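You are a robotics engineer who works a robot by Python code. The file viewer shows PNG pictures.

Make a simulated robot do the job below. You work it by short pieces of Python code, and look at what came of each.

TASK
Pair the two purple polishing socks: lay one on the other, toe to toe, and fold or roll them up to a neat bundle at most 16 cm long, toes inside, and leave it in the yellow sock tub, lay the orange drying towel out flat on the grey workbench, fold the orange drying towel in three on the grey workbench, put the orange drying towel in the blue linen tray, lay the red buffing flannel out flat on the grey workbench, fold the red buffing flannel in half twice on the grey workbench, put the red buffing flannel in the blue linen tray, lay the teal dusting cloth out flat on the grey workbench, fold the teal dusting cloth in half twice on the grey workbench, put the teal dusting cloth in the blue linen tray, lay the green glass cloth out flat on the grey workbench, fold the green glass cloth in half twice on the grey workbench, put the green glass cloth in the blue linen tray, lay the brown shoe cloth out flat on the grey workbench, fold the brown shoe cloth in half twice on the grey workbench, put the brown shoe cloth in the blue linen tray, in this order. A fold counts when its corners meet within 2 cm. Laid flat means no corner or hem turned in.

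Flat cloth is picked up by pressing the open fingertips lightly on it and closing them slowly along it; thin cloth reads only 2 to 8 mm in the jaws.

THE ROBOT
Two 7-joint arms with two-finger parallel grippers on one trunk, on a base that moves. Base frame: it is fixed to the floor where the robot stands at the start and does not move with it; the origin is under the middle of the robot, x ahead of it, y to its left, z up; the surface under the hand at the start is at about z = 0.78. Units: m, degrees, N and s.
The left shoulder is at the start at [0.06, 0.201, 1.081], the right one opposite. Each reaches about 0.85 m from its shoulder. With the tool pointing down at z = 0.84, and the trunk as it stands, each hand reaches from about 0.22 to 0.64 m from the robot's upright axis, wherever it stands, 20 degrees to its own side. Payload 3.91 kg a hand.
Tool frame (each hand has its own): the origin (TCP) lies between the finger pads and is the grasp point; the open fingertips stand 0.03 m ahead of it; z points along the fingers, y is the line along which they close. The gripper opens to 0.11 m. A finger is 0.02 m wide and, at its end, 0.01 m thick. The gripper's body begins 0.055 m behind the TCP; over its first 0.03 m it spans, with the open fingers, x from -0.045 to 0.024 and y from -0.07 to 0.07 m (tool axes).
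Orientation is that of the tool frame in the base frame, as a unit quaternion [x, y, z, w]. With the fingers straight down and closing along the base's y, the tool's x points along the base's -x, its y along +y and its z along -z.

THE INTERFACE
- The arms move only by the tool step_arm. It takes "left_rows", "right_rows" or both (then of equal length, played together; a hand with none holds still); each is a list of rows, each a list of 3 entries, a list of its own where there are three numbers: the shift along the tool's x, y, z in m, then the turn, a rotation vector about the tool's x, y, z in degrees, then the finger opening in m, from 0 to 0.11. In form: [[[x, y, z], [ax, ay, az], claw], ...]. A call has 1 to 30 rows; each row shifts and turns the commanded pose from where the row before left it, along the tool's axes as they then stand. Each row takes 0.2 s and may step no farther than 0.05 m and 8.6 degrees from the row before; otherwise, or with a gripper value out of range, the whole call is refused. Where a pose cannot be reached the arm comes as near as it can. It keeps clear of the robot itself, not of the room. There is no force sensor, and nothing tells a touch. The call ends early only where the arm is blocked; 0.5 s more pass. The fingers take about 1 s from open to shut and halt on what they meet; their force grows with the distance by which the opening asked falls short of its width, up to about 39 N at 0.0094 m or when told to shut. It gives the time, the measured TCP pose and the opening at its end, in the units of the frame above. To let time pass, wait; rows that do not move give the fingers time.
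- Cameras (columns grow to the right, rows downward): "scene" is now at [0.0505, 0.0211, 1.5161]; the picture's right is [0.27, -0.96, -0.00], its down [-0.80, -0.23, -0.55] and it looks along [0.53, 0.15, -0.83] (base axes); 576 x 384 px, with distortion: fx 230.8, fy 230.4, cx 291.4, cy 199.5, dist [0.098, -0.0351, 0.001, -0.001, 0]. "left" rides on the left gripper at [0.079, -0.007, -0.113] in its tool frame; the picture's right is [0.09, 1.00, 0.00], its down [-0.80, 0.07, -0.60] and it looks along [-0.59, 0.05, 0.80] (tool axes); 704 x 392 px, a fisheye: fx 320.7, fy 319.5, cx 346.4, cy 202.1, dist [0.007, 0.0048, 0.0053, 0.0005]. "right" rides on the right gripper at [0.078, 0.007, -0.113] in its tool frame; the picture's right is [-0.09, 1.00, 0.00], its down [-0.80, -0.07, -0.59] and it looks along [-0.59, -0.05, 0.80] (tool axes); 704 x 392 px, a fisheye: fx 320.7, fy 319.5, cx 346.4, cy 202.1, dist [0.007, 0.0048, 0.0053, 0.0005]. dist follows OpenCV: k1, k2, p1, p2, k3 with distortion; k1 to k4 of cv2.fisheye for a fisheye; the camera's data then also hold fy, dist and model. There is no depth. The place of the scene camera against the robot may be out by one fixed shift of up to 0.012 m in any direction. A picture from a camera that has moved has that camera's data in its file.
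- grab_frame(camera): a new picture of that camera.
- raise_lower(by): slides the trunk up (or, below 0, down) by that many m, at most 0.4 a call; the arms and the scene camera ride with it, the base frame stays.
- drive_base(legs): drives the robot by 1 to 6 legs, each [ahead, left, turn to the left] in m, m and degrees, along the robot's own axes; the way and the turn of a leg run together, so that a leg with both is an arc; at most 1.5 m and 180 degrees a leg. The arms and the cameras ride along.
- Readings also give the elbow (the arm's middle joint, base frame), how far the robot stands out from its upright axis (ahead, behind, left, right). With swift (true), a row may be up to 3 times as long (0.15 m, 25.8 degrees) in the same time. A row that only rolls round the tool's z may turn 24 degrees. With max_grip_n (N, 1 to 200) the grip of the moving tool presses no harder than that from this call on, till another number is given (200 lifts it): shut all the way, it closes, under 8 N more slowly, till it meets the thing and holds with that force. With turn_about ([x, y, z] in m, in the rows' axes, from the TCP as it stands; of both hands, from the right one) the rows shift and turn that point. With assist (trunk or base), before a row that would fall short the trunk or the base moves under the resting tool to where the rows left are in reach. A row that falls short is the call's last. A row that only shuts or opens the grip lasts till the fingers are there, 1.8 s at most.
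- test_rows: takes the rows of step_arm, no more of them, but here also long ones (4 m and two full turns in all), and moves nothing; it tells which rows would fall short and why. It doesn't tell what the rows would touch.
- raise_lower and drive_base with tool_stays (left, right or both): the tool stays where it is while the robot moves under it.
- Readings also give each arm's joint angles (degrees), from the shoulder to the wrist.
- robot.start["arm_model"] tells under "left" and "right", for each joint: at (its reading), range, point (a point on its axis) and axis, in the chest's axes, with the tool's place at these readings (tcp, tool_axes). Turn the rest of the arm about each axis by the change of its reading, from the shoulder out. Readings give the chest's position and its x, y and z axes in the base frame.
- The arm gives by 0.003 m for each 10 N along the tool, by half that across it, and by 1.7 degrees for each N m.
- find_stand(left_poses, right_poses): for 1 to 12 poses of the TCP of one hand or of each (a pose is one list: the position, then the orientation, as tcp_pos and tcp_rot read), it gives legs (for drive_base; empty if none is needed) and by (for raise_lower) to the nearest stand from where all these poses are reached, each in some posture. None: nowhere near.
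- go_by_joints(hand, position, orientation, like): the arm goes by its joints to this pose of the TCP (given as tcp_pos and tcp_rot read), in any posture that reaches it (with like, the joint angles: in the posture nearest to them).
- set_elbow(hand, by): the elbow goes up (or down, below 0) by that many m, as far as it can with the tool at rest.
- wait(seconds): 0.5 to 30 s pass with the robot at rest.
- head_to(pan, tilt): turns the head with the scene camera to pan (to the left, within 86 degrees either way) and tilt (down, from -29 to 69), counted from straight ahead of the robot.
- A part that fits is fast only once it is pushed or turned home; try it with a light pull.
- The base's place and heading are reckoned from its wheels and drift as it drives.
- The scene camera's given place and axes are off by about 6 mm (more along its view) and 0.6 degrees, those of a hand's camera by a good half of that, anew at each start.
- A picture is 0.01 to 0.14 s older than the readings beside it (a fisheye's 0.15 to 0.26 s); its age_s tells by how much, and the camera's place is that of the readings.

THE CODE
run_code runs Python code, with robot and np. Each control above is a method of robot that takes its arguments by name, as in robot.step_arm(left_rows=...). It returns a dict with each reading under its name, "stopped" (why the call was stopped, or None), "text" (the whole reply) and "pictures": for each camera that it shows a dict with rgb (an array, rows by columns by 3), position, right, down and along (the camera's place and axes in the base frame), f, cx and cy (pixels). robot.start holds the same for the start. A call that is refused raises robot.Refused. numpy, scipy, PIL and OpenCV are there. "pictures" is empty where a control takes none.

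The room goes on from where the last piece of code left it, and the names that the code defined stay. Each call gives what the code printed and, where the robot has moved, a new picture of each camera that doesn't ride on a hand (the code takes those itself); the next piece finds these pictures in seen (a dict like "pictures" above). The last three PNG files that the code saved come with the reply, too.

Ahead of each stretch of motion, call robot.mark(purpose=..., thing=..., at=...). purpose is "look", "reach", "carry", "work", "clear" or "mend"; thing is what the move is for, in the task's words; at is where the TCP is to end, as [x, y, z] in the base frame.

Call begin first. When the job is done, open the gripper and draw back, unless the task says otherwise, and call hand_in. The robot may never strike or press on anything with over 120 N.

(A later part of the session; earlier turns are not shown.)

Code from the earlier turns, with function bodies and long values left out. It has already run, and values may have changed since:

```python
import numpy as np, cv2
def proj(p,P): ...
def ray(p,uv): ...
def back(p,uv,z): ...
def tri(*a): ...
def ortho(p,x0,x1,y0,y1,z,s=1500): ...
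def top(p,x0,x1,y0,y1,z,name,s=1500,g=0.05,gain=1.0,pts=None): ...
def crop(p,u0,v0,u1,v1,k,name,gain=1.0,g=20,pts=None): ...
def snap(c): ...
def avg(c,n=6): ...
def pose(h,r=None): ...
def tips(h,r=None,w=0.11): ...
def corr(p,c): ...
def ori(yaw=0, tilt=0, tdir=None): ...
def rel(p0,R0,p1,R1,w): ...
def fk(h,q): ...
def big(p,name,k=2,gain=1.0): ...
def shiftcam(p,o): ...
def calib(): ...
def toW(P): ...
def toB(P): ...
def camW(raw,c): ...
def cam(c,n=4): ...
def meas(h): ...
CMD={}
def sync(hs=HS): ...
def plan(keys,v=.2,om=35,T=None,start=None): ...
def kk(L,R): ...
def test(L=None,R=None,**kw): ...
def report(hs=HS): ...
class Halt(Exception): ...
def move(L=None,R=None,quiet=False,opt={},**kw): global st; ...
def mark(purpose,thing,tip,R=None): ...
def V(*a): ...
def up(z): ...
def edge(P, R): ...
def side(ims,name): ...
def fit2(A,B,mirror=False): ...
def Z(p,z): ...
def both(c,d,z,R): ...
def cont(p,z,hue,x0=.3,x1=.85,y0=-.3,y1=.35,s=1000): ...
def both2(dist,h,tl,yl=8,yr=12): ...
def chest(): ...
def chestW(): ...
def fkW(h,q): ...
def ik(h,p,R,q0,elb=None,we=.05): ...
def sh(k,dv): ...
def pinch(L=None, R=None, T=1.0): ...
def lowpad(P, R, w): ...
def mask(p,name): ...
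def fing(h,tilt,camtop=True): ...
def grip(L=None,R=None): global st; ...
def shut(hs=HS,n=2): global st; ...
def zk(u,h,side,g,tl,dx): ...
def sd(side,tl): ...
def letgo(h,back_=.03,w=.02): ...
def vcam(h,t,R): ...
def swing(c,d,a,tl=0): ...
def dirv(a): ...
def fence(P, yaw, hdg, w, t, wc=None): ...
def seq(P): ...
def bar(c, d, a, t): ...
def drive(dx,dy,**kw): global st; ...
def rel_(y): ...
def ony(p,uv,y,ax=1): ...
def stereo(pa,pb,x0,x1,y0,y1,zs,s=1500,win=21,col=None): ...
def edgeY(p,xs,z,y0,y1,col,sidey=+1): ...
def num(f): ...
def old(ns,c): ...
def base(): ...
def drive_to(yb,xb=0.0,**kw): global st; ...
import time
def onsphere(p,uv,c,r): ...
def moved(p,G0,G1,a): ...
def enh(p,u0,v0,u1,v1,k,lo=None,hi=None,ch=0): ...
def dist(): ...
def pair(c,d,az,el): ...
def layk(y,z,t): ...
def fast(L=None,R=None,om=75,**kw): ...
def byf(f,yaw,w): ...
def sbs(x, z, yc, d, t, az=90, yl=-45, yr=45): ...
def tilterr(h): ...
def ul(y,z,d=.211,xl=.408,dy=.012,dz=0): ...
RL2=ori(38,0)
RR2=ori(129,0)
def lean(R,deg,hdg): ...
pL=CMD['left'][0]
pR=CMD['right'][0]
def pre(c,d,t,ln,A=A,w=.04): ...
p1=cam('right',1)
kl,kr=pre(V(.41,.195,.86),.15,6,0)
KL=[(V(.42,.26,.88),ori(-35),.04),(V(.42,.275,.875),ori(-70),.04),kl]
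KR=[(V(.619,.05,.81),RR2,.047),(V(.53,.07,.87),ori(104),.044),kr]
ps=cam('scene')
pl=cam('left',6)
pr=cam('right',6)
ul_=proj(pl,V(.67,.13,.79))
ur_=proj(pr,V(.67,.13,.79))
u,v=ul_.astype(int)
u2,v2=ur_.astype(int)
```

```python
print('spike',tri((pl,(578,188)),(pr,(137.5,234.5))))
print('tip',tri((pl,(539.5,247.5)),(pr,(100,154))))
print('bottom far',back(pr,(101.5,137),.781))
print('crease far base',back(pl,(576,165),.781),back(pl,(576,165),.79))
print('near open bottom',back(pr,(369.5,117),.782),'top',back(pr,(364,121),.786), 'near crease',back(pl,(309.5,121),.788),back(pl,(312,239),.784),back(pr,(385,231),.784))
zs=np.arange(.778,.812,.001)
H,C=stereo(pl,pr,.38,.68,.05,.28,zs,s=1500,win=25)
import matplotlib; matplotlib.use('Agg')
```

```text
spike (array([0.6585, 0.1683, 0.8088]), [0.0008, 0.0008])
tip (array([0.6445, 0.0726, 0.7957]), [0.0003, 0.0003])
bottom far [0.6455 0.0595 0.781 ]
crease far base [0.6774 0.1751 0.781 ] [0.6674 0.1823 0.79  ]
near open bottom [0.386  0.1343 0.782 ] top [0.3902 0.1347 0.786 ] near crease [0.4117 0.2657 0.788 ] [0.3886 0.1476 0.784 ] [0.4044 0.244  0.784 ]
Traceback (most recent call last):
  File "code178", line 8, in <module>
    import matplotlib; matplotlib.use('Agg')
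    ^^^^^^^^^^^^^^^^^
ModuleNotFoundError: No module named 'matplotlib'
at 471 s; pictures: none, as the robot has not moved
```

```python
A=-14; n_=dirv(A+90); e_=dirv(A)
RLs=ori(A-90,0); RRs=lean(ori(A+90,0),25,A+90)
pin=edge(V(.627,.084,.7795),RRs)
s0=V(.646,.139,.7858); s1=V(.660,.194,.7852)
KL=[(V(.55,.24,.86),RLs,.025),(s0+V(.003,.02,.045),RLs,.012),(s0+up(.012),RLs,.012),(s0,RLs,.012)]
KR=[(V(.52,.08,.86),lean(ori(A+90,0),15,A+90),.025),(pin+V(0,0,.035),RRs,.012),(pin+up(.006),RRs,.012),(pin,RRs,.012)]
ok=test(KL+[(s1,RLs,.012)],KR,v=.2)
# reach for the far-end grip
for t in (0,5,9):
    kl,kr=pre(V(.652,.135,.781),.098,-t,0); print(t); test([KL[0],(kl[0]+up(.03),kl[1],.04),kl],[KR[0],(kr[0]+up(.03),kr[1],.04),kr])
```

```text
test 12 every row is in reach
0
test 10 every row is in reach
5
test 10 every row is in reach
9
test 10 every row is in reach
at 471 s; pictures: scene
```

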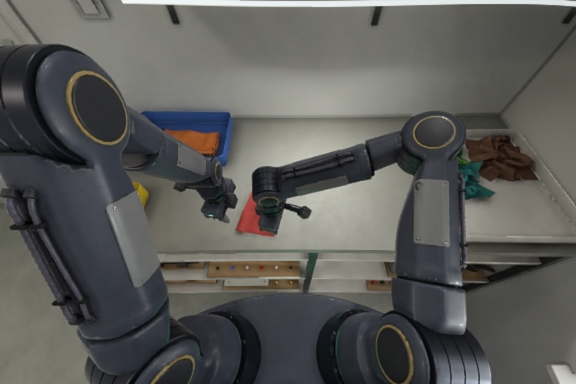

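```python
mark('mend','red buffing flannel',s1,RLs)
move(KL,KR,v=[.22,.2,.1,.05])
time.sleep(.3); p0=cam('left',1)
move([(s1,RLs,.012),(s1-up(.005),RLs,.012)],None,v=[.045,.03])
time.sleep(.4); p1=cam('left',2)
side([crop(p0,200,0,500,260,2.5,None,g=0),crop(p1,200,0,500,260,2.5,None,g=0)],'a.png')
```

```text
t 474.4 rows 11
left tip [0.6483 0.1387 0.7832] err mm [ 2.3 -0.3 -2.6] deg 0.2 w 0.0126 q [-20.4, 80.3, -24.9, 45.0, 5.9, 61.0, -92.1] elb [0.38 0.19 1.17]
right tip [0.6288 0.0919 0.7864] err mm [-0.4 -0.9  2.6] deg 0.4 w 0.0118 q [18.5, 87.1, 61.0, 63.8, -74.4, 58.0, -35.2] elb [ 0.39 -0.23  1.06]
t 476.5 rows 9
left tip [0.6619 0.1948 0.7816] err mm [1.9 0.8 1.4] deg 0.4 w 0.0126 q [-14.7, 79.2, -24.4, 43.6, 4.8, 61.4, -97.2] elb [0.39 0.23 1.17]
at 477 s; pictures: scene, a.png
```

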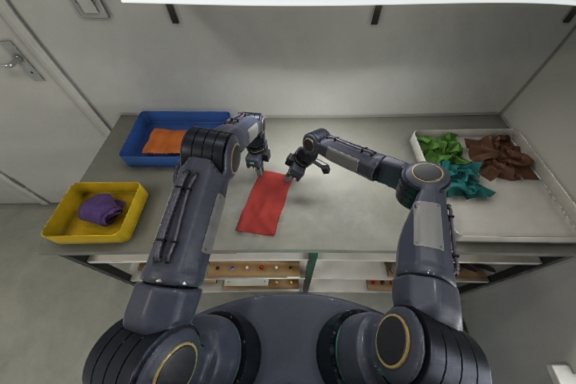

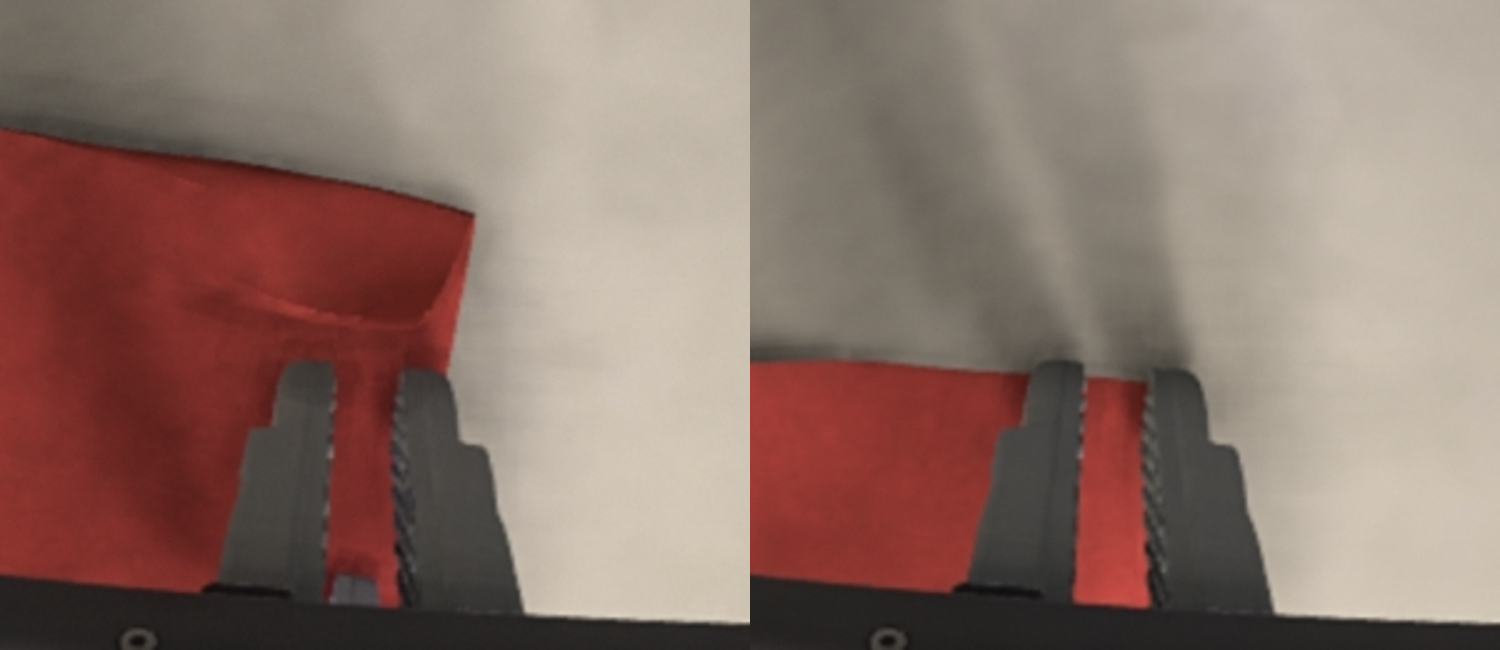

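```python
kl,kr=pre(V(.645,.135,.825),.108,-4,0,w=.045)
mark('reach','red buffing flannel',kl[0],kl[1])
move([(CMD['left'][0]+up(.02),RLs,.014),kl],[(pin+up(.018),RRs,.014),kr],v=.1,om=40)
time.sleep(.4)
ps=cam('scene'); pl=cam('left',3); pr=cam('right',3)
side([top(p,.56,.71,.03,.23,.782,None,s=4000,g=.01) for p in(pl,pr)],'b.png')
top(ps,.35,.72,.0,.32,.782,'a.png',s=2500,g=.02)
```

```text
t 478.9 rows 6
left tip [0.6601 0.1881 0.8228] err mm [ 2.1  0.7 -2.2] deg 0.3 w 0.0451 q [-15.4, 78.7, -24.4, 36.8, 4.0, 73.1, -95.9] elb [0.39 0.22 1.17]
right tip [0.6301 0.082  0.8244] err mm [-1.8 -0.6 -0.6] deg 0.4 w 0.0447 q [-1.1, 86.5, 54.9, 40.7, -72.9, 85.3, -36.8] elb [ 0.4  -0.12  1.1 ]
at 479 s; pictures: scene, b.png, a.png
```

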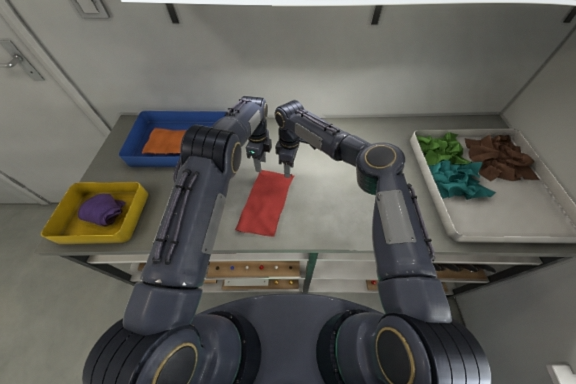

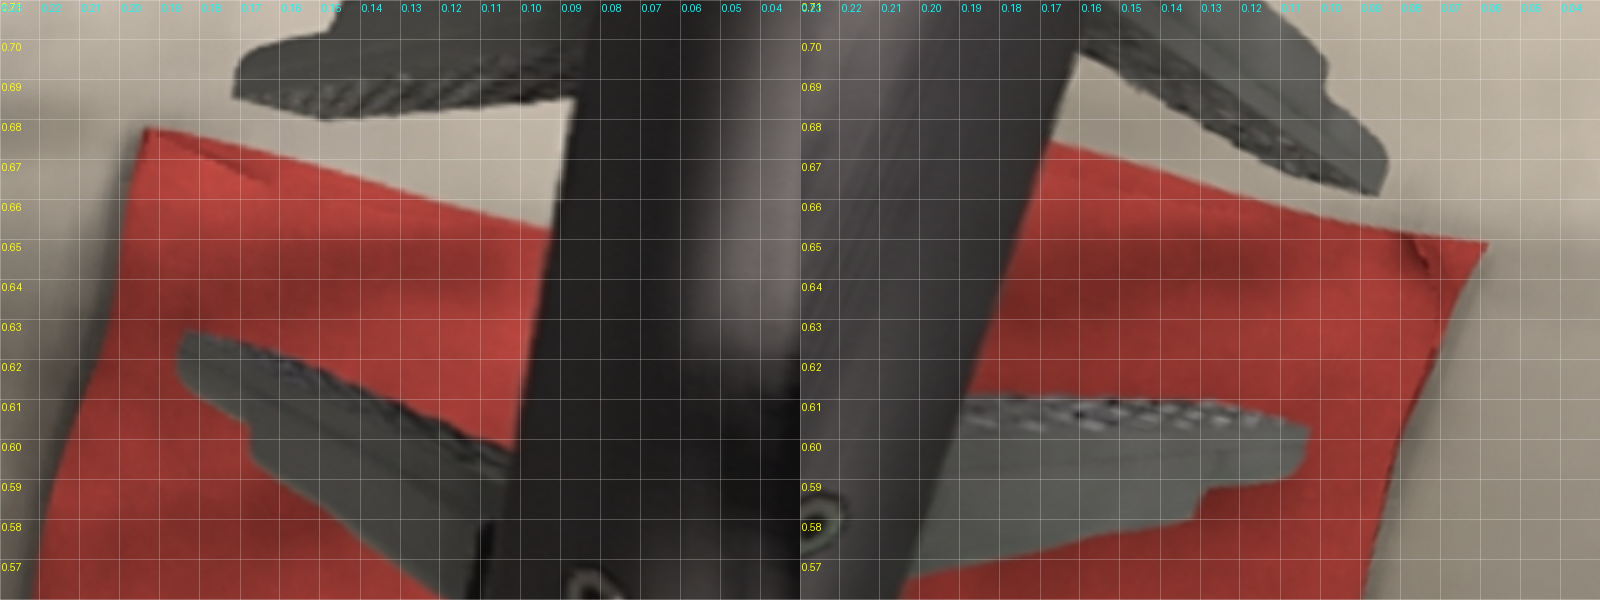

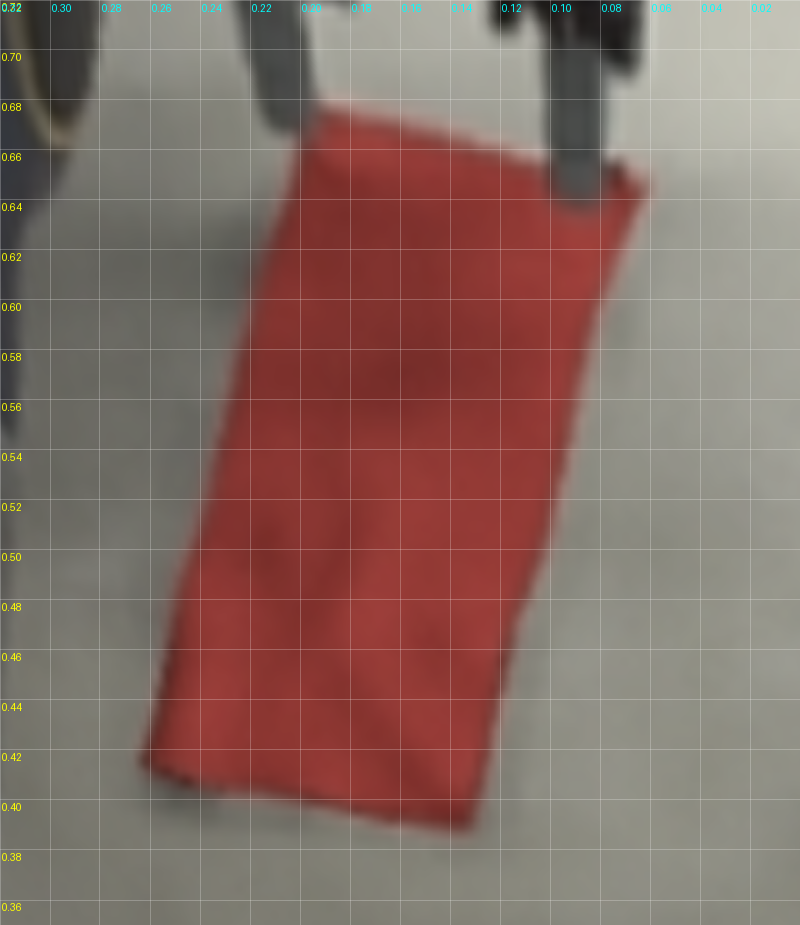

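```python
PL=V(.6425,.1857,.7800); PR=V(.6235,.0937,.7790); H=168
def fseq(P,yaw,H,w0=.042,ts=(2.6,4,6.5,7)):
    return [fence(P,yaw,H,w0,ts[0]),fence(P,yaw,H,.026,ts[1]),fence(P,yaw,H,.012,ts[2]),fence(P,yaw,H,.004,ts[3],0)]
SL=fseq(PL,-102,H); SR=fseq(PR,78,H)
KL=[(SL[0][0]+up(.012),SL[0][1],.042),SL[0]]; KR=[(SR[0][0]+up(.012),SR[0][1],.042),SR[0]]
if test(KL+SL[1:],KR+SR[1:]):
    mark('reach','red buffing flannel',SL[0][0],SL[0][1])
    move(KL,KR,v=[.1,.04])
    time.sleep(.3); a0=cam('left',1); b0=cam('right',1)
    side([crop(a0,250,60,450,250,4,None,g=0,gain=1.2),crop(b0,250,60,450,250,4,None,g=0,gain=1.2)],'a.png')
```

```text
test 7 every row is in reach
t 480.2 rows 5
left tip [0.6653 0.1818 0.7817] err mm [2.3 0.5 2.7] deg 0.2 w 0.0419 q [-14.2, 83.3, -24.0, 35.0, 4.1, 68.6, -93.5] elb [0.39 0.22 1.14]
right tip [0.6427 0.0886 0.781 ] err mm [-1.3 -0.8  3. ] deg 0.5 w 0.0414 q [-3.1, 92.1, 52.7, 33.6, -73.8, 81.0, -42.1] elb [ 0.4  -0.1   1.07]
at 480 s; pictures: scene, a.png
```

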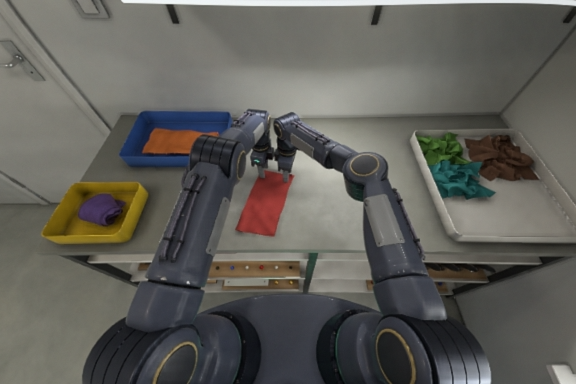

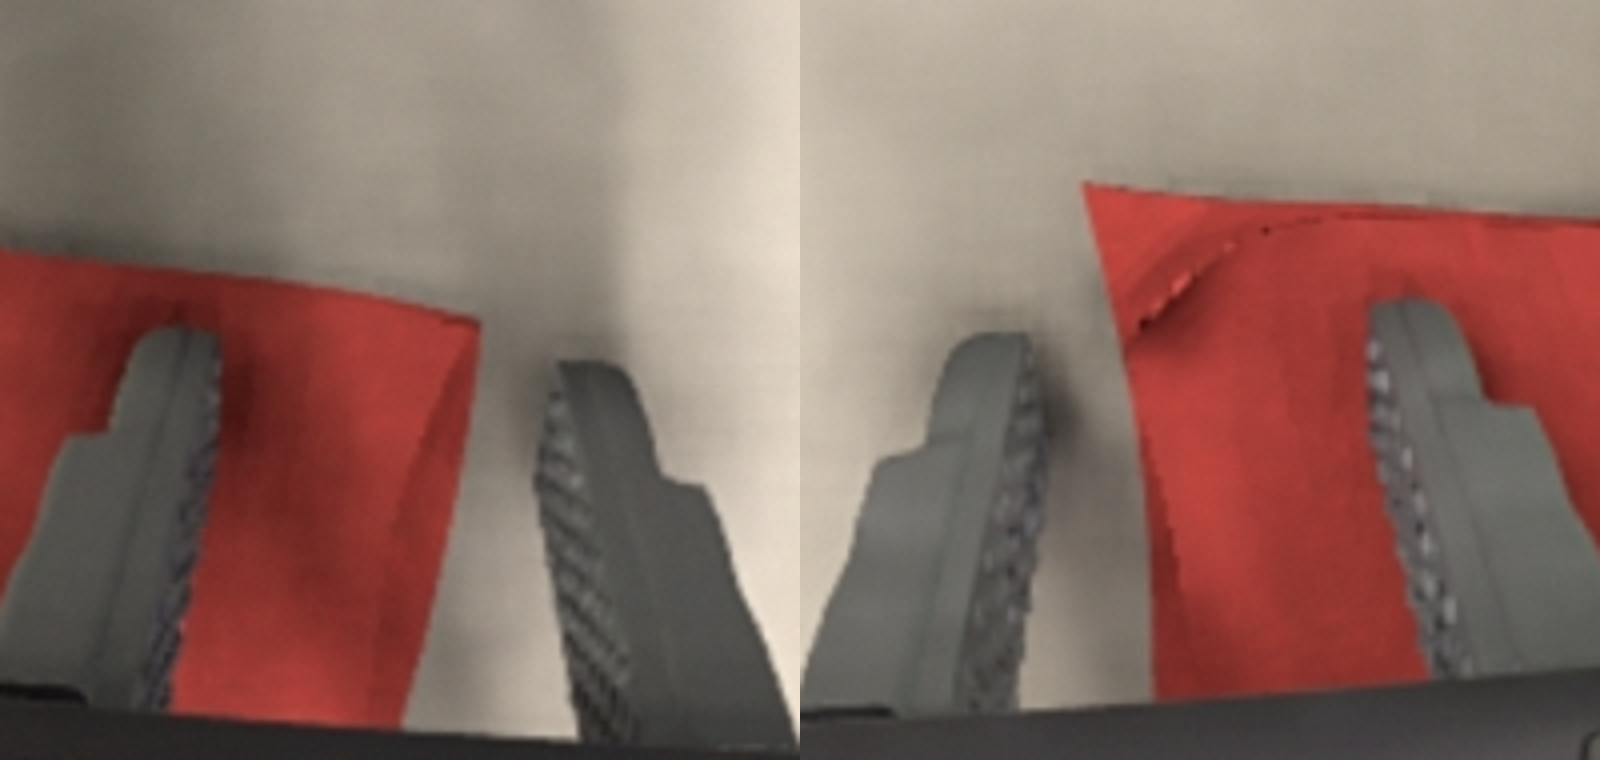

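```python
mark('reach','red buffing flannel',SL[-1][0],SL[-1][1])
move([fence(PL,-102,H,.018,5.2)],[fence(PR,78,H,.018,5.2)],T=[1.1])
time.sleep(.3); a0=cam('left',1); b0=cam('right',1)
side([crop(a0,250,60,450,250,4,None,g=0,gain=1.2),crop(b0,250,60,450,250,4,None,g=0,gain=1.2)],'a.png')
```

```text
t 482.1 rows 7
left tip [0.6571 0.1844 0.7811] err mm [5.9 0.6 1.9] deg 1.0 w 0.0184 q [-14.4, 82.7, -24.0, 36.3, 3.9, 69.7, -93.1] elb [0.39 0.22 1.15]
right tip [0.6319 0.0893 0.781 ] err mm [-0.3 -2.5  2.8] deg 0.7 w 0.0163 q [-2.8, 91.8, 52.7, 34.9, -72.7, 82.4, -41.4] elb [ 0.4  -0.1   1.07]
at 482 s; pictures: scene, a.png
```

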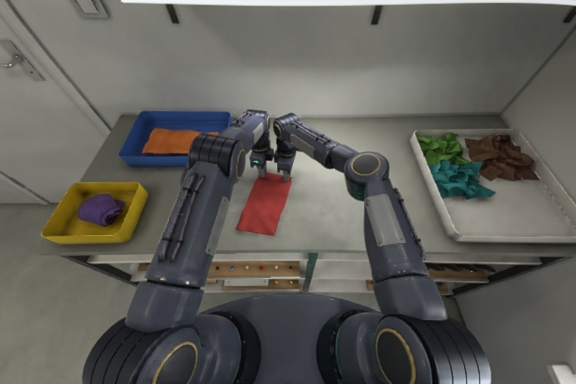

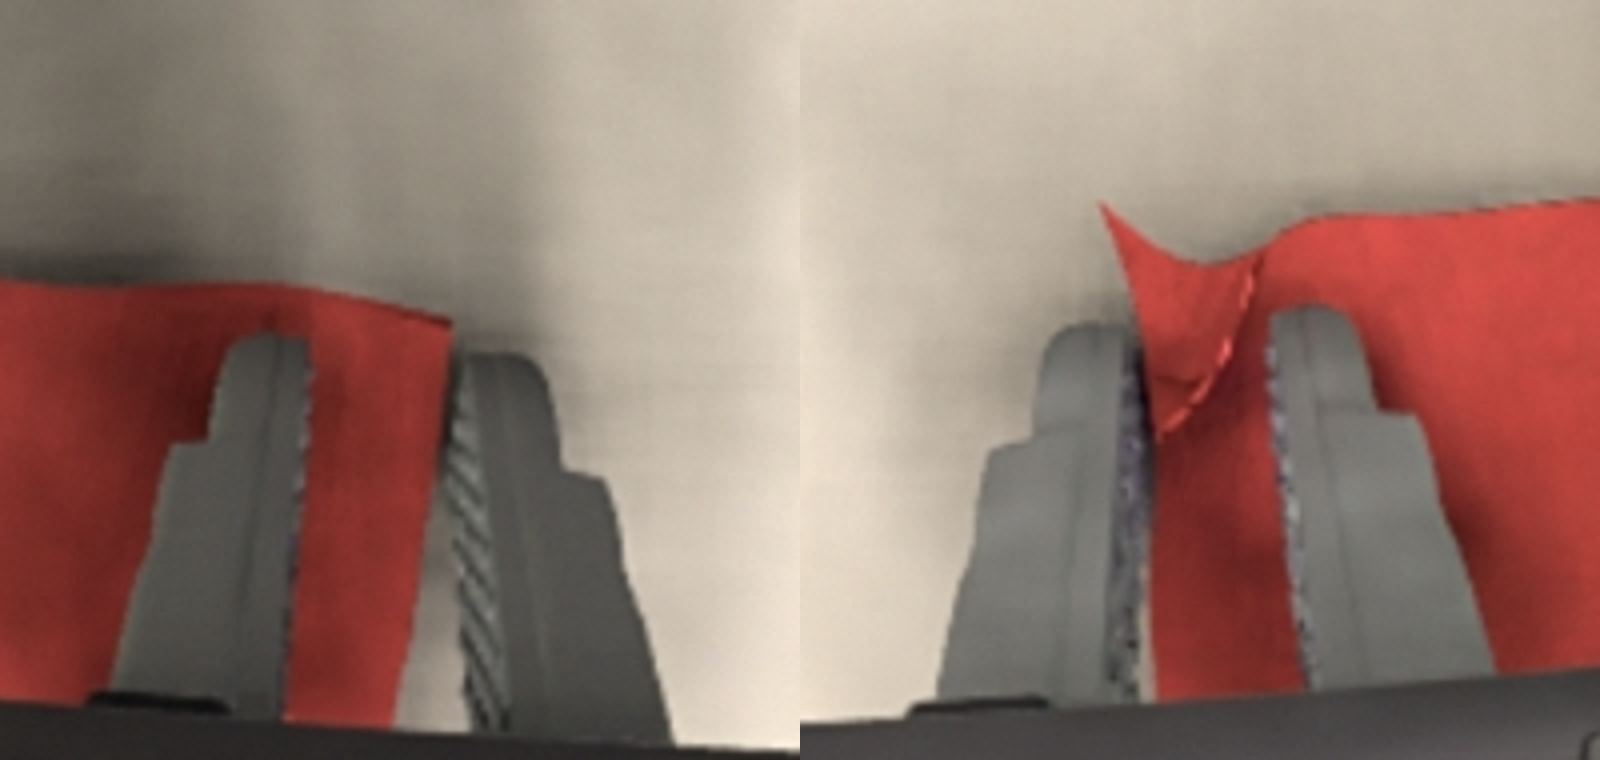

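```python
print(tilterr('left'),tilterr('right'))
PL=V(.6315,.189,.7790)
mark('mend','red buffing flannel',PL,SL[0][1])
k0=fence(PL+up(.0045),-102,H,.037,3); k1=fence(PL,-102,H,.037,1.7)
move([k0,k1],[fence(PR,78,H,.009,5),fence(PR,78,H,.003,5,0)],T=[.6,.5])
time.sleep(.3); a0=cam('left',1); b0=cam('right',1)
move([fence(PL,-102,H,.02,2.2)],None,T=[.9])
time.sleep(.3); a1=cam('left',1); print(tilterr('left'))
side([crop(p,270,60,430,250,3.4,None,g=0,gain=1.2) for p in(a0,a1,b0)],'a.png')
```

```text
[-0.82 -0.01 -0.64] [ 0.66 -0.17  0.  ]
t 483.8 rows 7
left tip [0.6515 0.1859 0.7812] err mm [1.9 0.8 2.8] deg 0.4 w 0.037 q [-16.0, 79.9, -25.8, 43.3, 6.1, 63.7, -94.7] elb [0.38 0.22 1.16]
right tip [0.624  0.0928 0.7817] err mm [-1.  -0.6  2.8] deg 0.5 w 0.0022 q [-1.6, 91.4, 54.2, 37.8, -73.8, 82.6, -39.6] elb [ 0.4  -0.11  1.07]
t 485.4 rows 6
left tip [0.6445 0.189  0.7807] err mm [3.2 2.1 2.1] deg 0.6 w 0.0205 q [-16.4, 78.3, -25.5, 46.8, 6.1, 62.0, -94.9] elb [0.38 0.22 1.17]
[ 0.06 -0.41 -0.47]
at 485 s; pictures: scene, a.png
```

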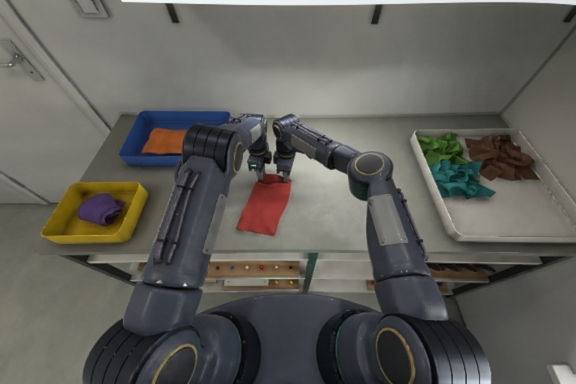

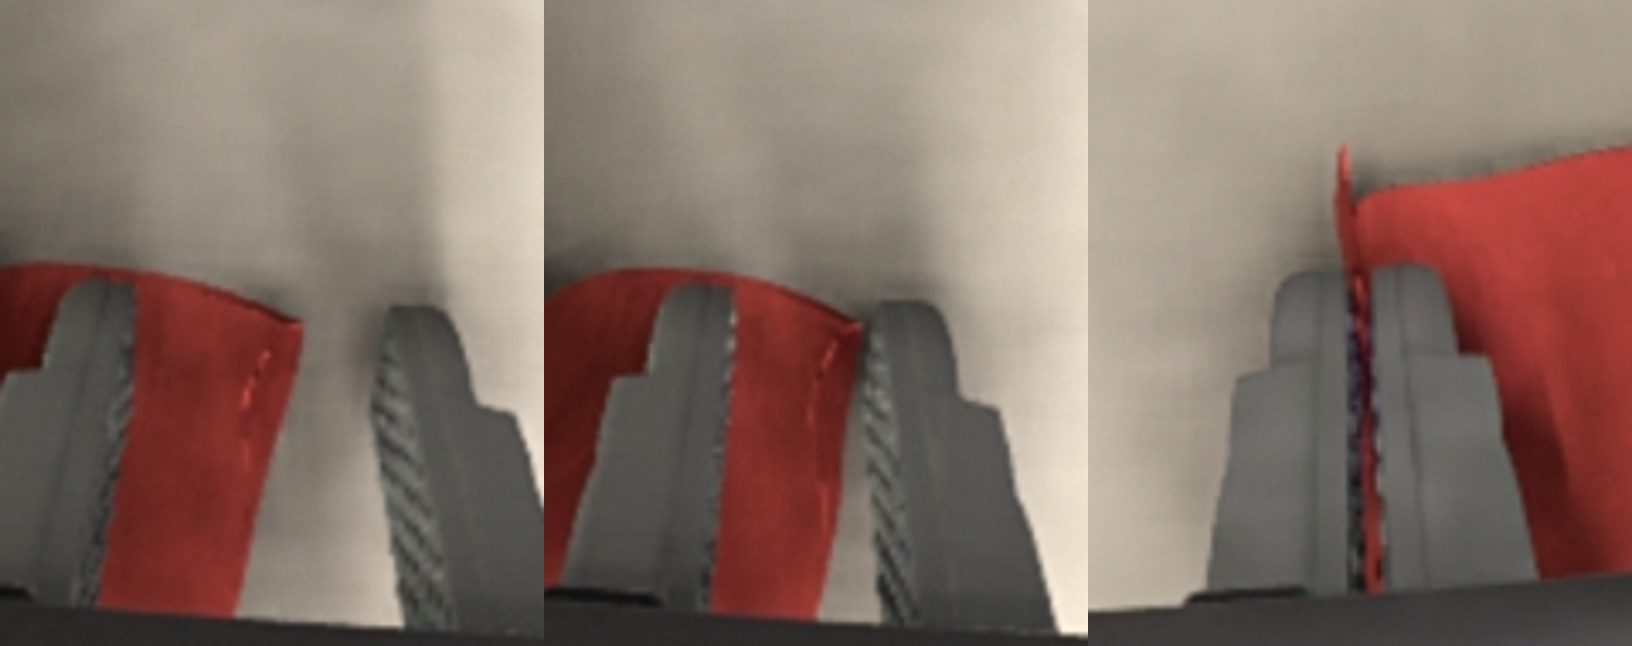

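```python
move([fence(PL,-102,H,.010,3)],None,T=[.6])
time.sleep(.3); a0=cam('left',1)
move([fence(PL,-102,H,.003,3,0)],None,T=[.5])
time.sleep(.4); a1=cam('left',1); ps=cam('scene')
side([crop(p,270,60,430,250,3.4,None,g=0,gain=1.2) for p in(a0,a1)]+[crop(ps,230,160,300,240,8,None,g=0)],'a.png')
```

```text
t 487.0 rows 5
left tip [0.6396 0.1893 0.7811] err mm [3.2 1.4 2.4] deg 0.6 w 0.0098 q [-16.6, 78.1, -25.5, 47.3, 6.0, 62.6, -94.7] elb [0.38 0.22 1.17]
t 488.5 rows 4
left tip [0.6361 0.1885 0.7817] err mm [ 3.1 -0.2  2.8] deg 0.7 w 0.0016 q [-17.1, 77.2, -25.5, 49.6, 6.0, 61.0, -94.6] elb [0.38 0.22 1.18]
at 489 s; pictures: scene, a.png
```

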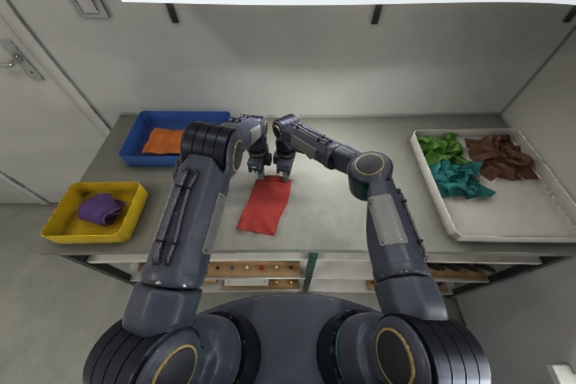

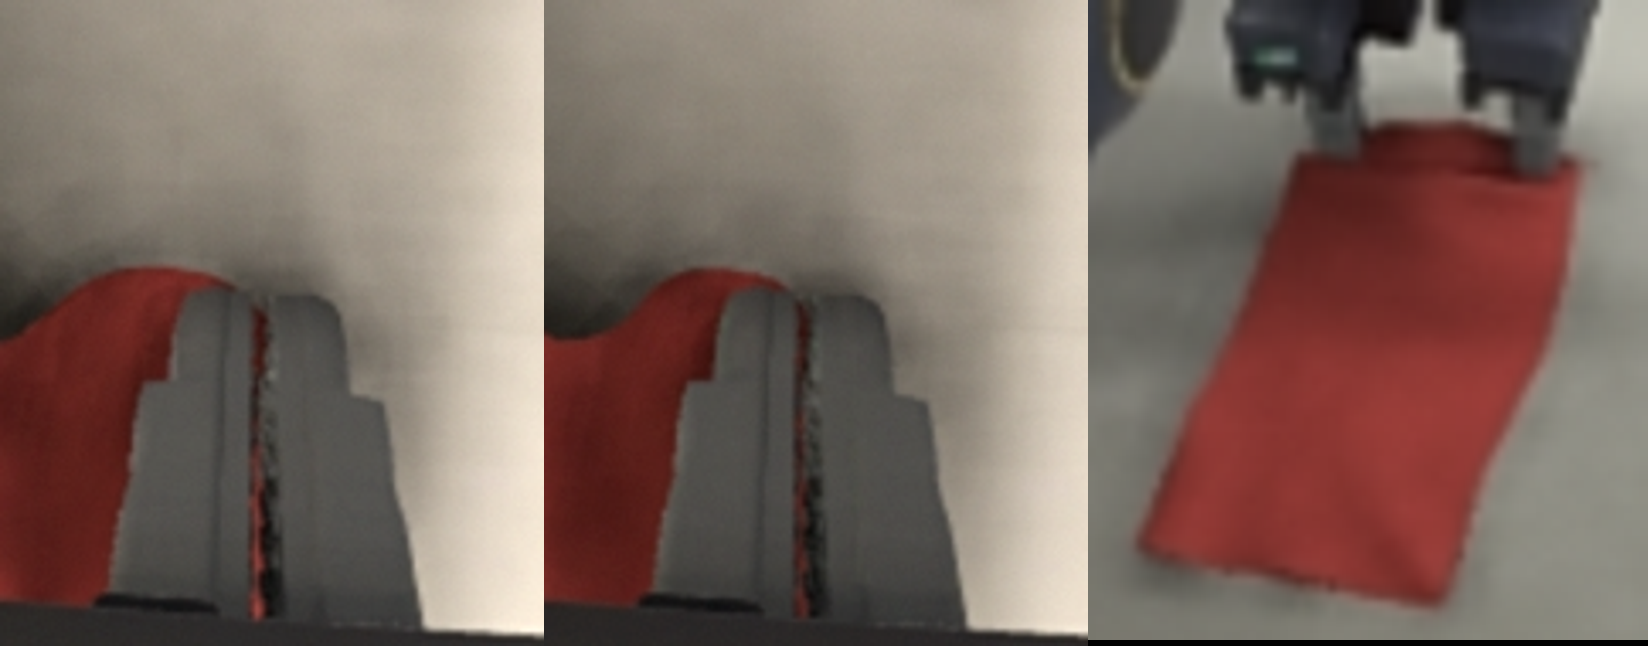

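```python
L0=V(.634,.189,0); R0=V(.625,.093,0); L1=V(.4285,.2526,0); R1=V(.4245,.157,0)
prof=[(.04,.802,-3),(.17,.828,0),(.35,.860,5),(.53,.872,11),(.73,.857,18),(.90,.825,25),(.985,.802,30)]
KL=[(L0+(L1-L0)*f+up(z+(.004 if 0.1<f<.8 else 0)),ori(-102,t,-12),0) for f,z,t in prof]
KR=[(R0+(R1-R0)*f+up(z-(.003 if 0.1<f<.8 else 0)),ori(78,t,-12),0) for f,z,t in prof]
if test(KL,KR,v=.12):
    mark('work','red buffing flannel',KL[-1][0],KL[-1][1])
    move(KL,KR,v=.11)
    time.sleep(.4)
    ps=cam('scene'); pl=cam('left',2); pr=cam('right',2)
    side([crop(pl,150,0,560,280,2,None,g=0),crop(pr,150,0,560,280,2,None,g=0)],'a.png')
    side([top(p,.35,.60,.07,.31,.782,None,s=2400,g=.02) for p in(pl,pr,ps)],'b.png')
```

```text
test 13 every row is in reach
t 492.1 rows 15
left tip [0.434  0.2513 0.8008] err mm [ 2.4 -0.3 -1.2] deg 0.5 w 0.0016 q [-14.5, 48.0, -20.5, 132.4, -2.6, -27.6, -100.1] elb [0.31 0.3  1.32]
right tip [0.4263 0.1547 0.803 ] err mm [-1.2 -1.3  1. ] deg 0.5 w 0.0022 q [-12.2, 78.6, 40.8, 105.8, -108.9, 75.9, 40.3] elb [ 0.39 -0.08  1.17]
at 492 s; pictures: scene, a.png, b.png
```

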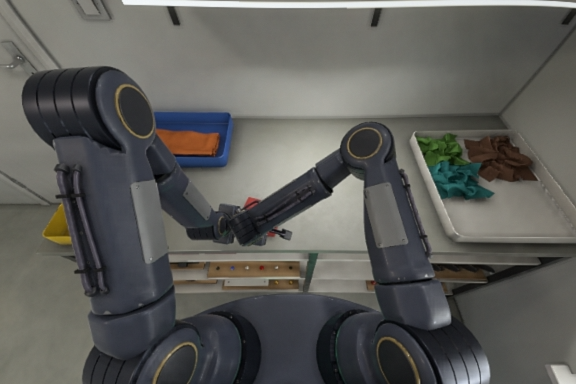

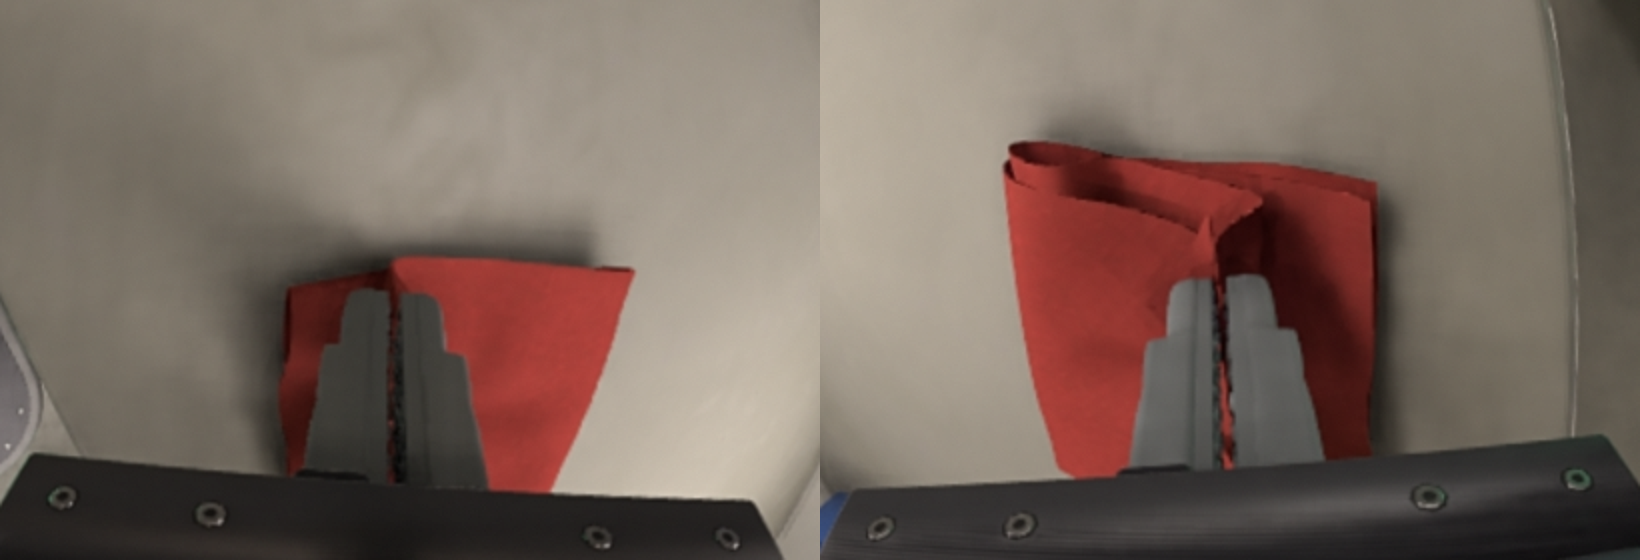

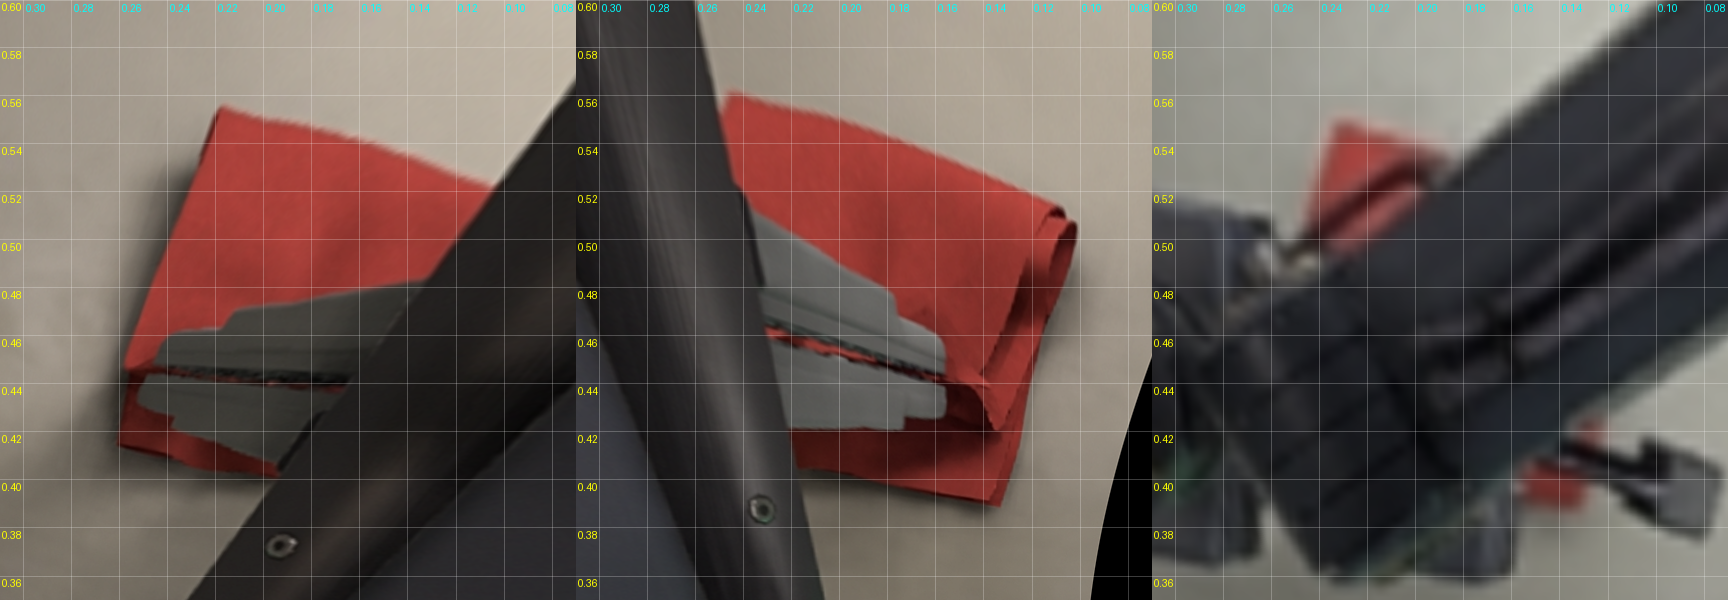

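```python
e_=dirv(-12); RLf=ori(-102,30,-12); RRf=ori(78,30,-12)
cl=V(.4285,.2535,.791); cr=V(.4265,.1565,.7895)
mark('work','red buffing flannel',cl,RLf)
move([(cl,RLf,0)],[(cr,RRf,0)],v=.05,quiet=True)
def rel_(c,R,s): return [(c-e_*.007+up(.004),R,.016),(c-e_*.038+up(.005),R,.018),(c-e_*.045+up(.03)+V(0,s*.01,0),R,.02)]
KL=rel_(cl,RLf,1)+[(V(.40,.30,.87),ori(-102,10,-12),.03)]; KR=rel_(cr,RRf,-1)+[(V(.40,.07,.87),ori(78,10,-12),.03)]
mark('clear','red buffing flannel',KL[-1][0],KL[-1][1])
move(KL,KR,v=[.05,.06,.12,.15],T=[.7,.2,.2,.2])
time.sleep(.4)
ps=cam('scene'); pl=cam('left',3); pr=cam('right',3)
side([crop(pl,200,60,520,280,2.6,None,g=20),crop(pr,200,60,520,280,2.6,None,g=20)],'a.png')
side([top(p,.35,.60,.07,.31,.785,None,s=2400,g=.02) for p in(pl,pr,ps)],'b.png')
```

```text
t 496.3 rows 12
left tip [0.4015 0.3    0.8707] err mm [ 1.5 -0.   0.7] deg 0.4 w 0.0296 q [-25.8, 30.0, -34.1, 125.9, -3.8, 17.5, -103.2] elb [0.22 0.32 1.38]
right tip [0.3993 0.0692 0.8702] err mm [-0.7 -0.8  0.2] deg 0.4 w 0.0307 q [9.5, 62.9, 56.4, 114.8, -84.3, 72.7, 16.8] elb [ 0.36 -0.22  1.21]
at 496 s; pictures: scene, a.png, b.png
```

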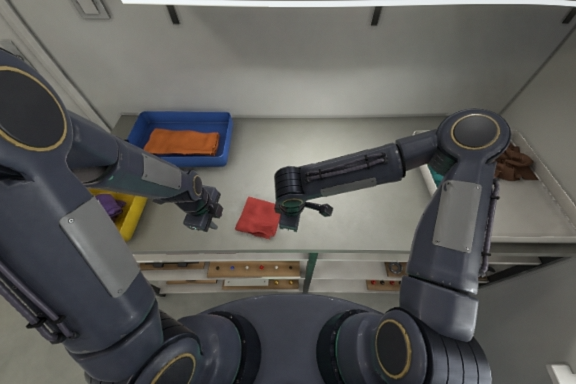

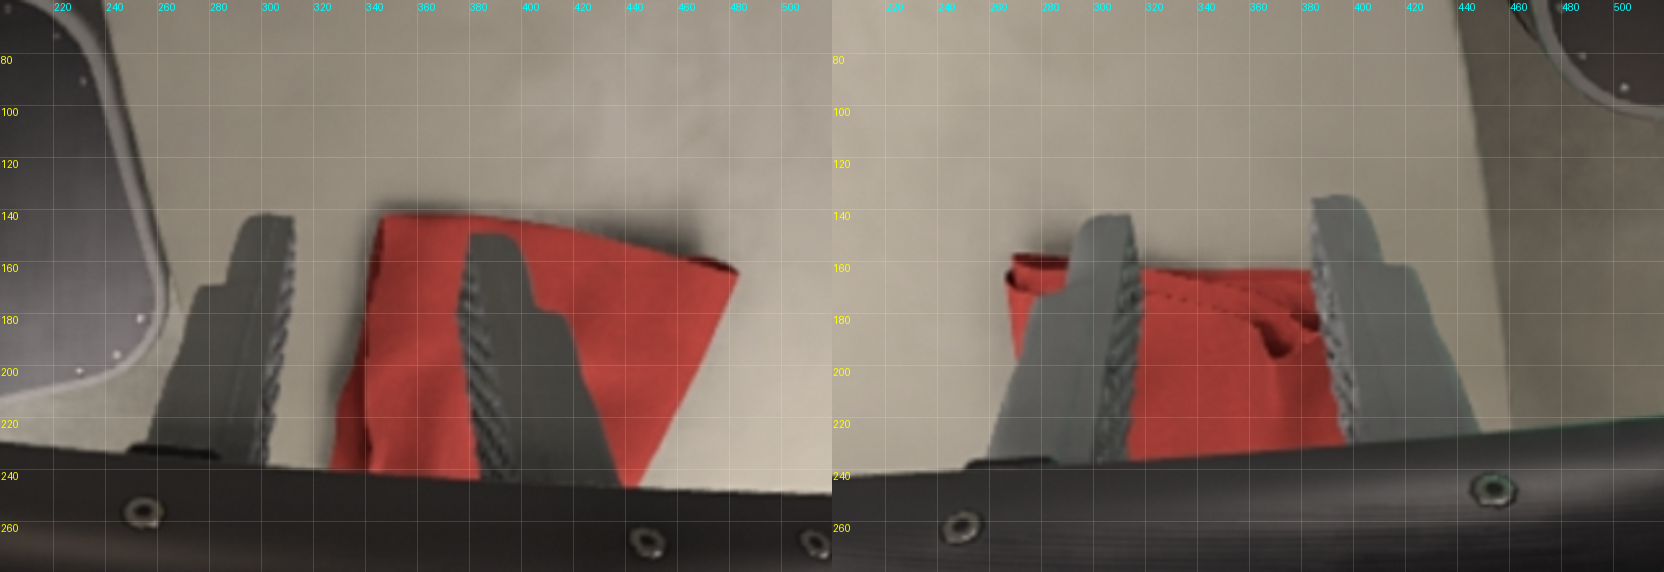

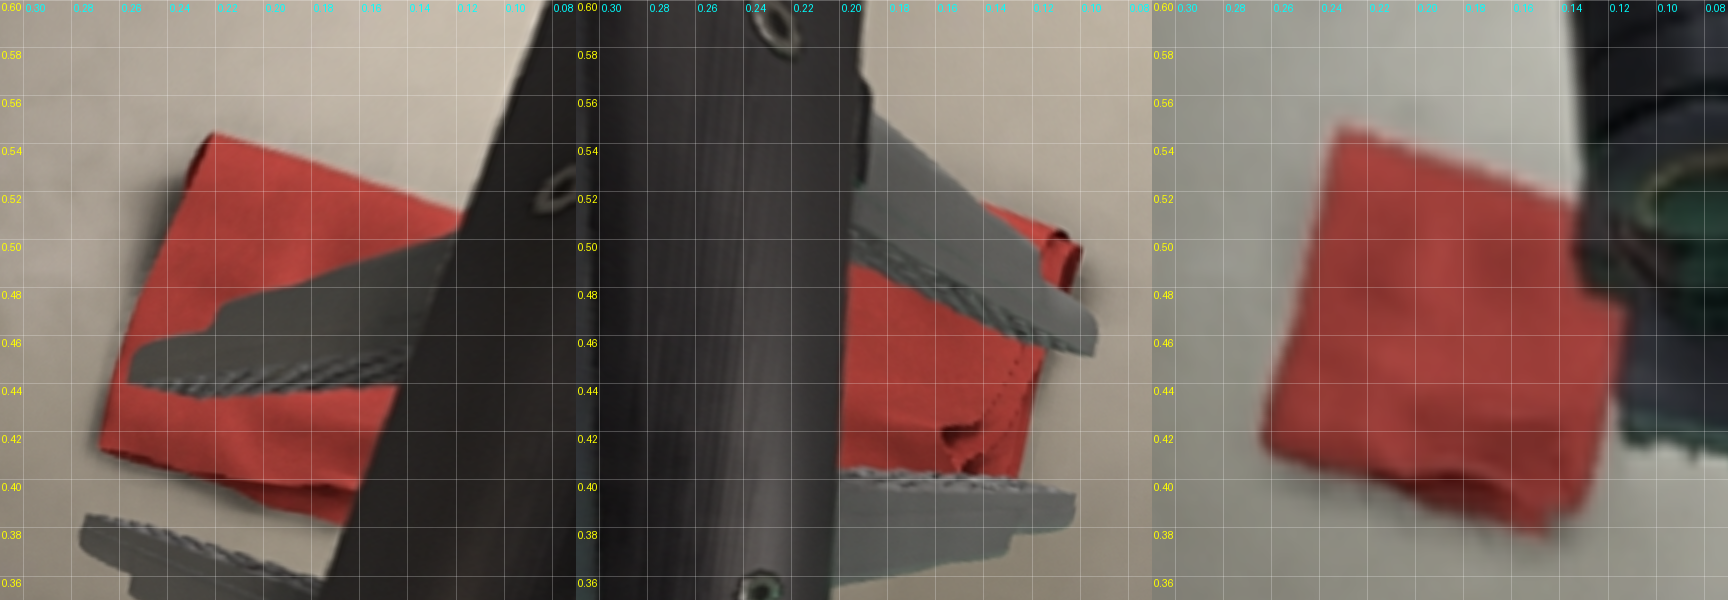

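```python
mark('clear','red buffing flannel',V(.39,.07,.85),ori(70,5,-12))
move(None,[(V(.392,.085,.845),ori(72,8,-12),.075)],v=.1,T=[.6])
time.sleep(.5)
ps=cam('scene',8); pr=cam('right',6)
side([crop(pr,270,120,420,240,6,None,g=20,gain=1.3),enh(pr,270,120,420,240,5)],'a.png')
side([top(p,.36,.48,.10,.22,.785,None,s=6000,g=.01,gain=1.3) for p in(pr,ps)],'b.png')
```

```text
t 497.6 rows 5
right tip [0.3909 0.0833 0.8467] err mm [-1.1 -1.7  1.7] deg 0.7 w 0.0751 q [7.0, 66.9, 53.5, 113.4, -85.9, 70.9, 25.1] elb [ 0.38 -0.2   1.19]
at 498 s; pictures: scene, a.png, b.png
```

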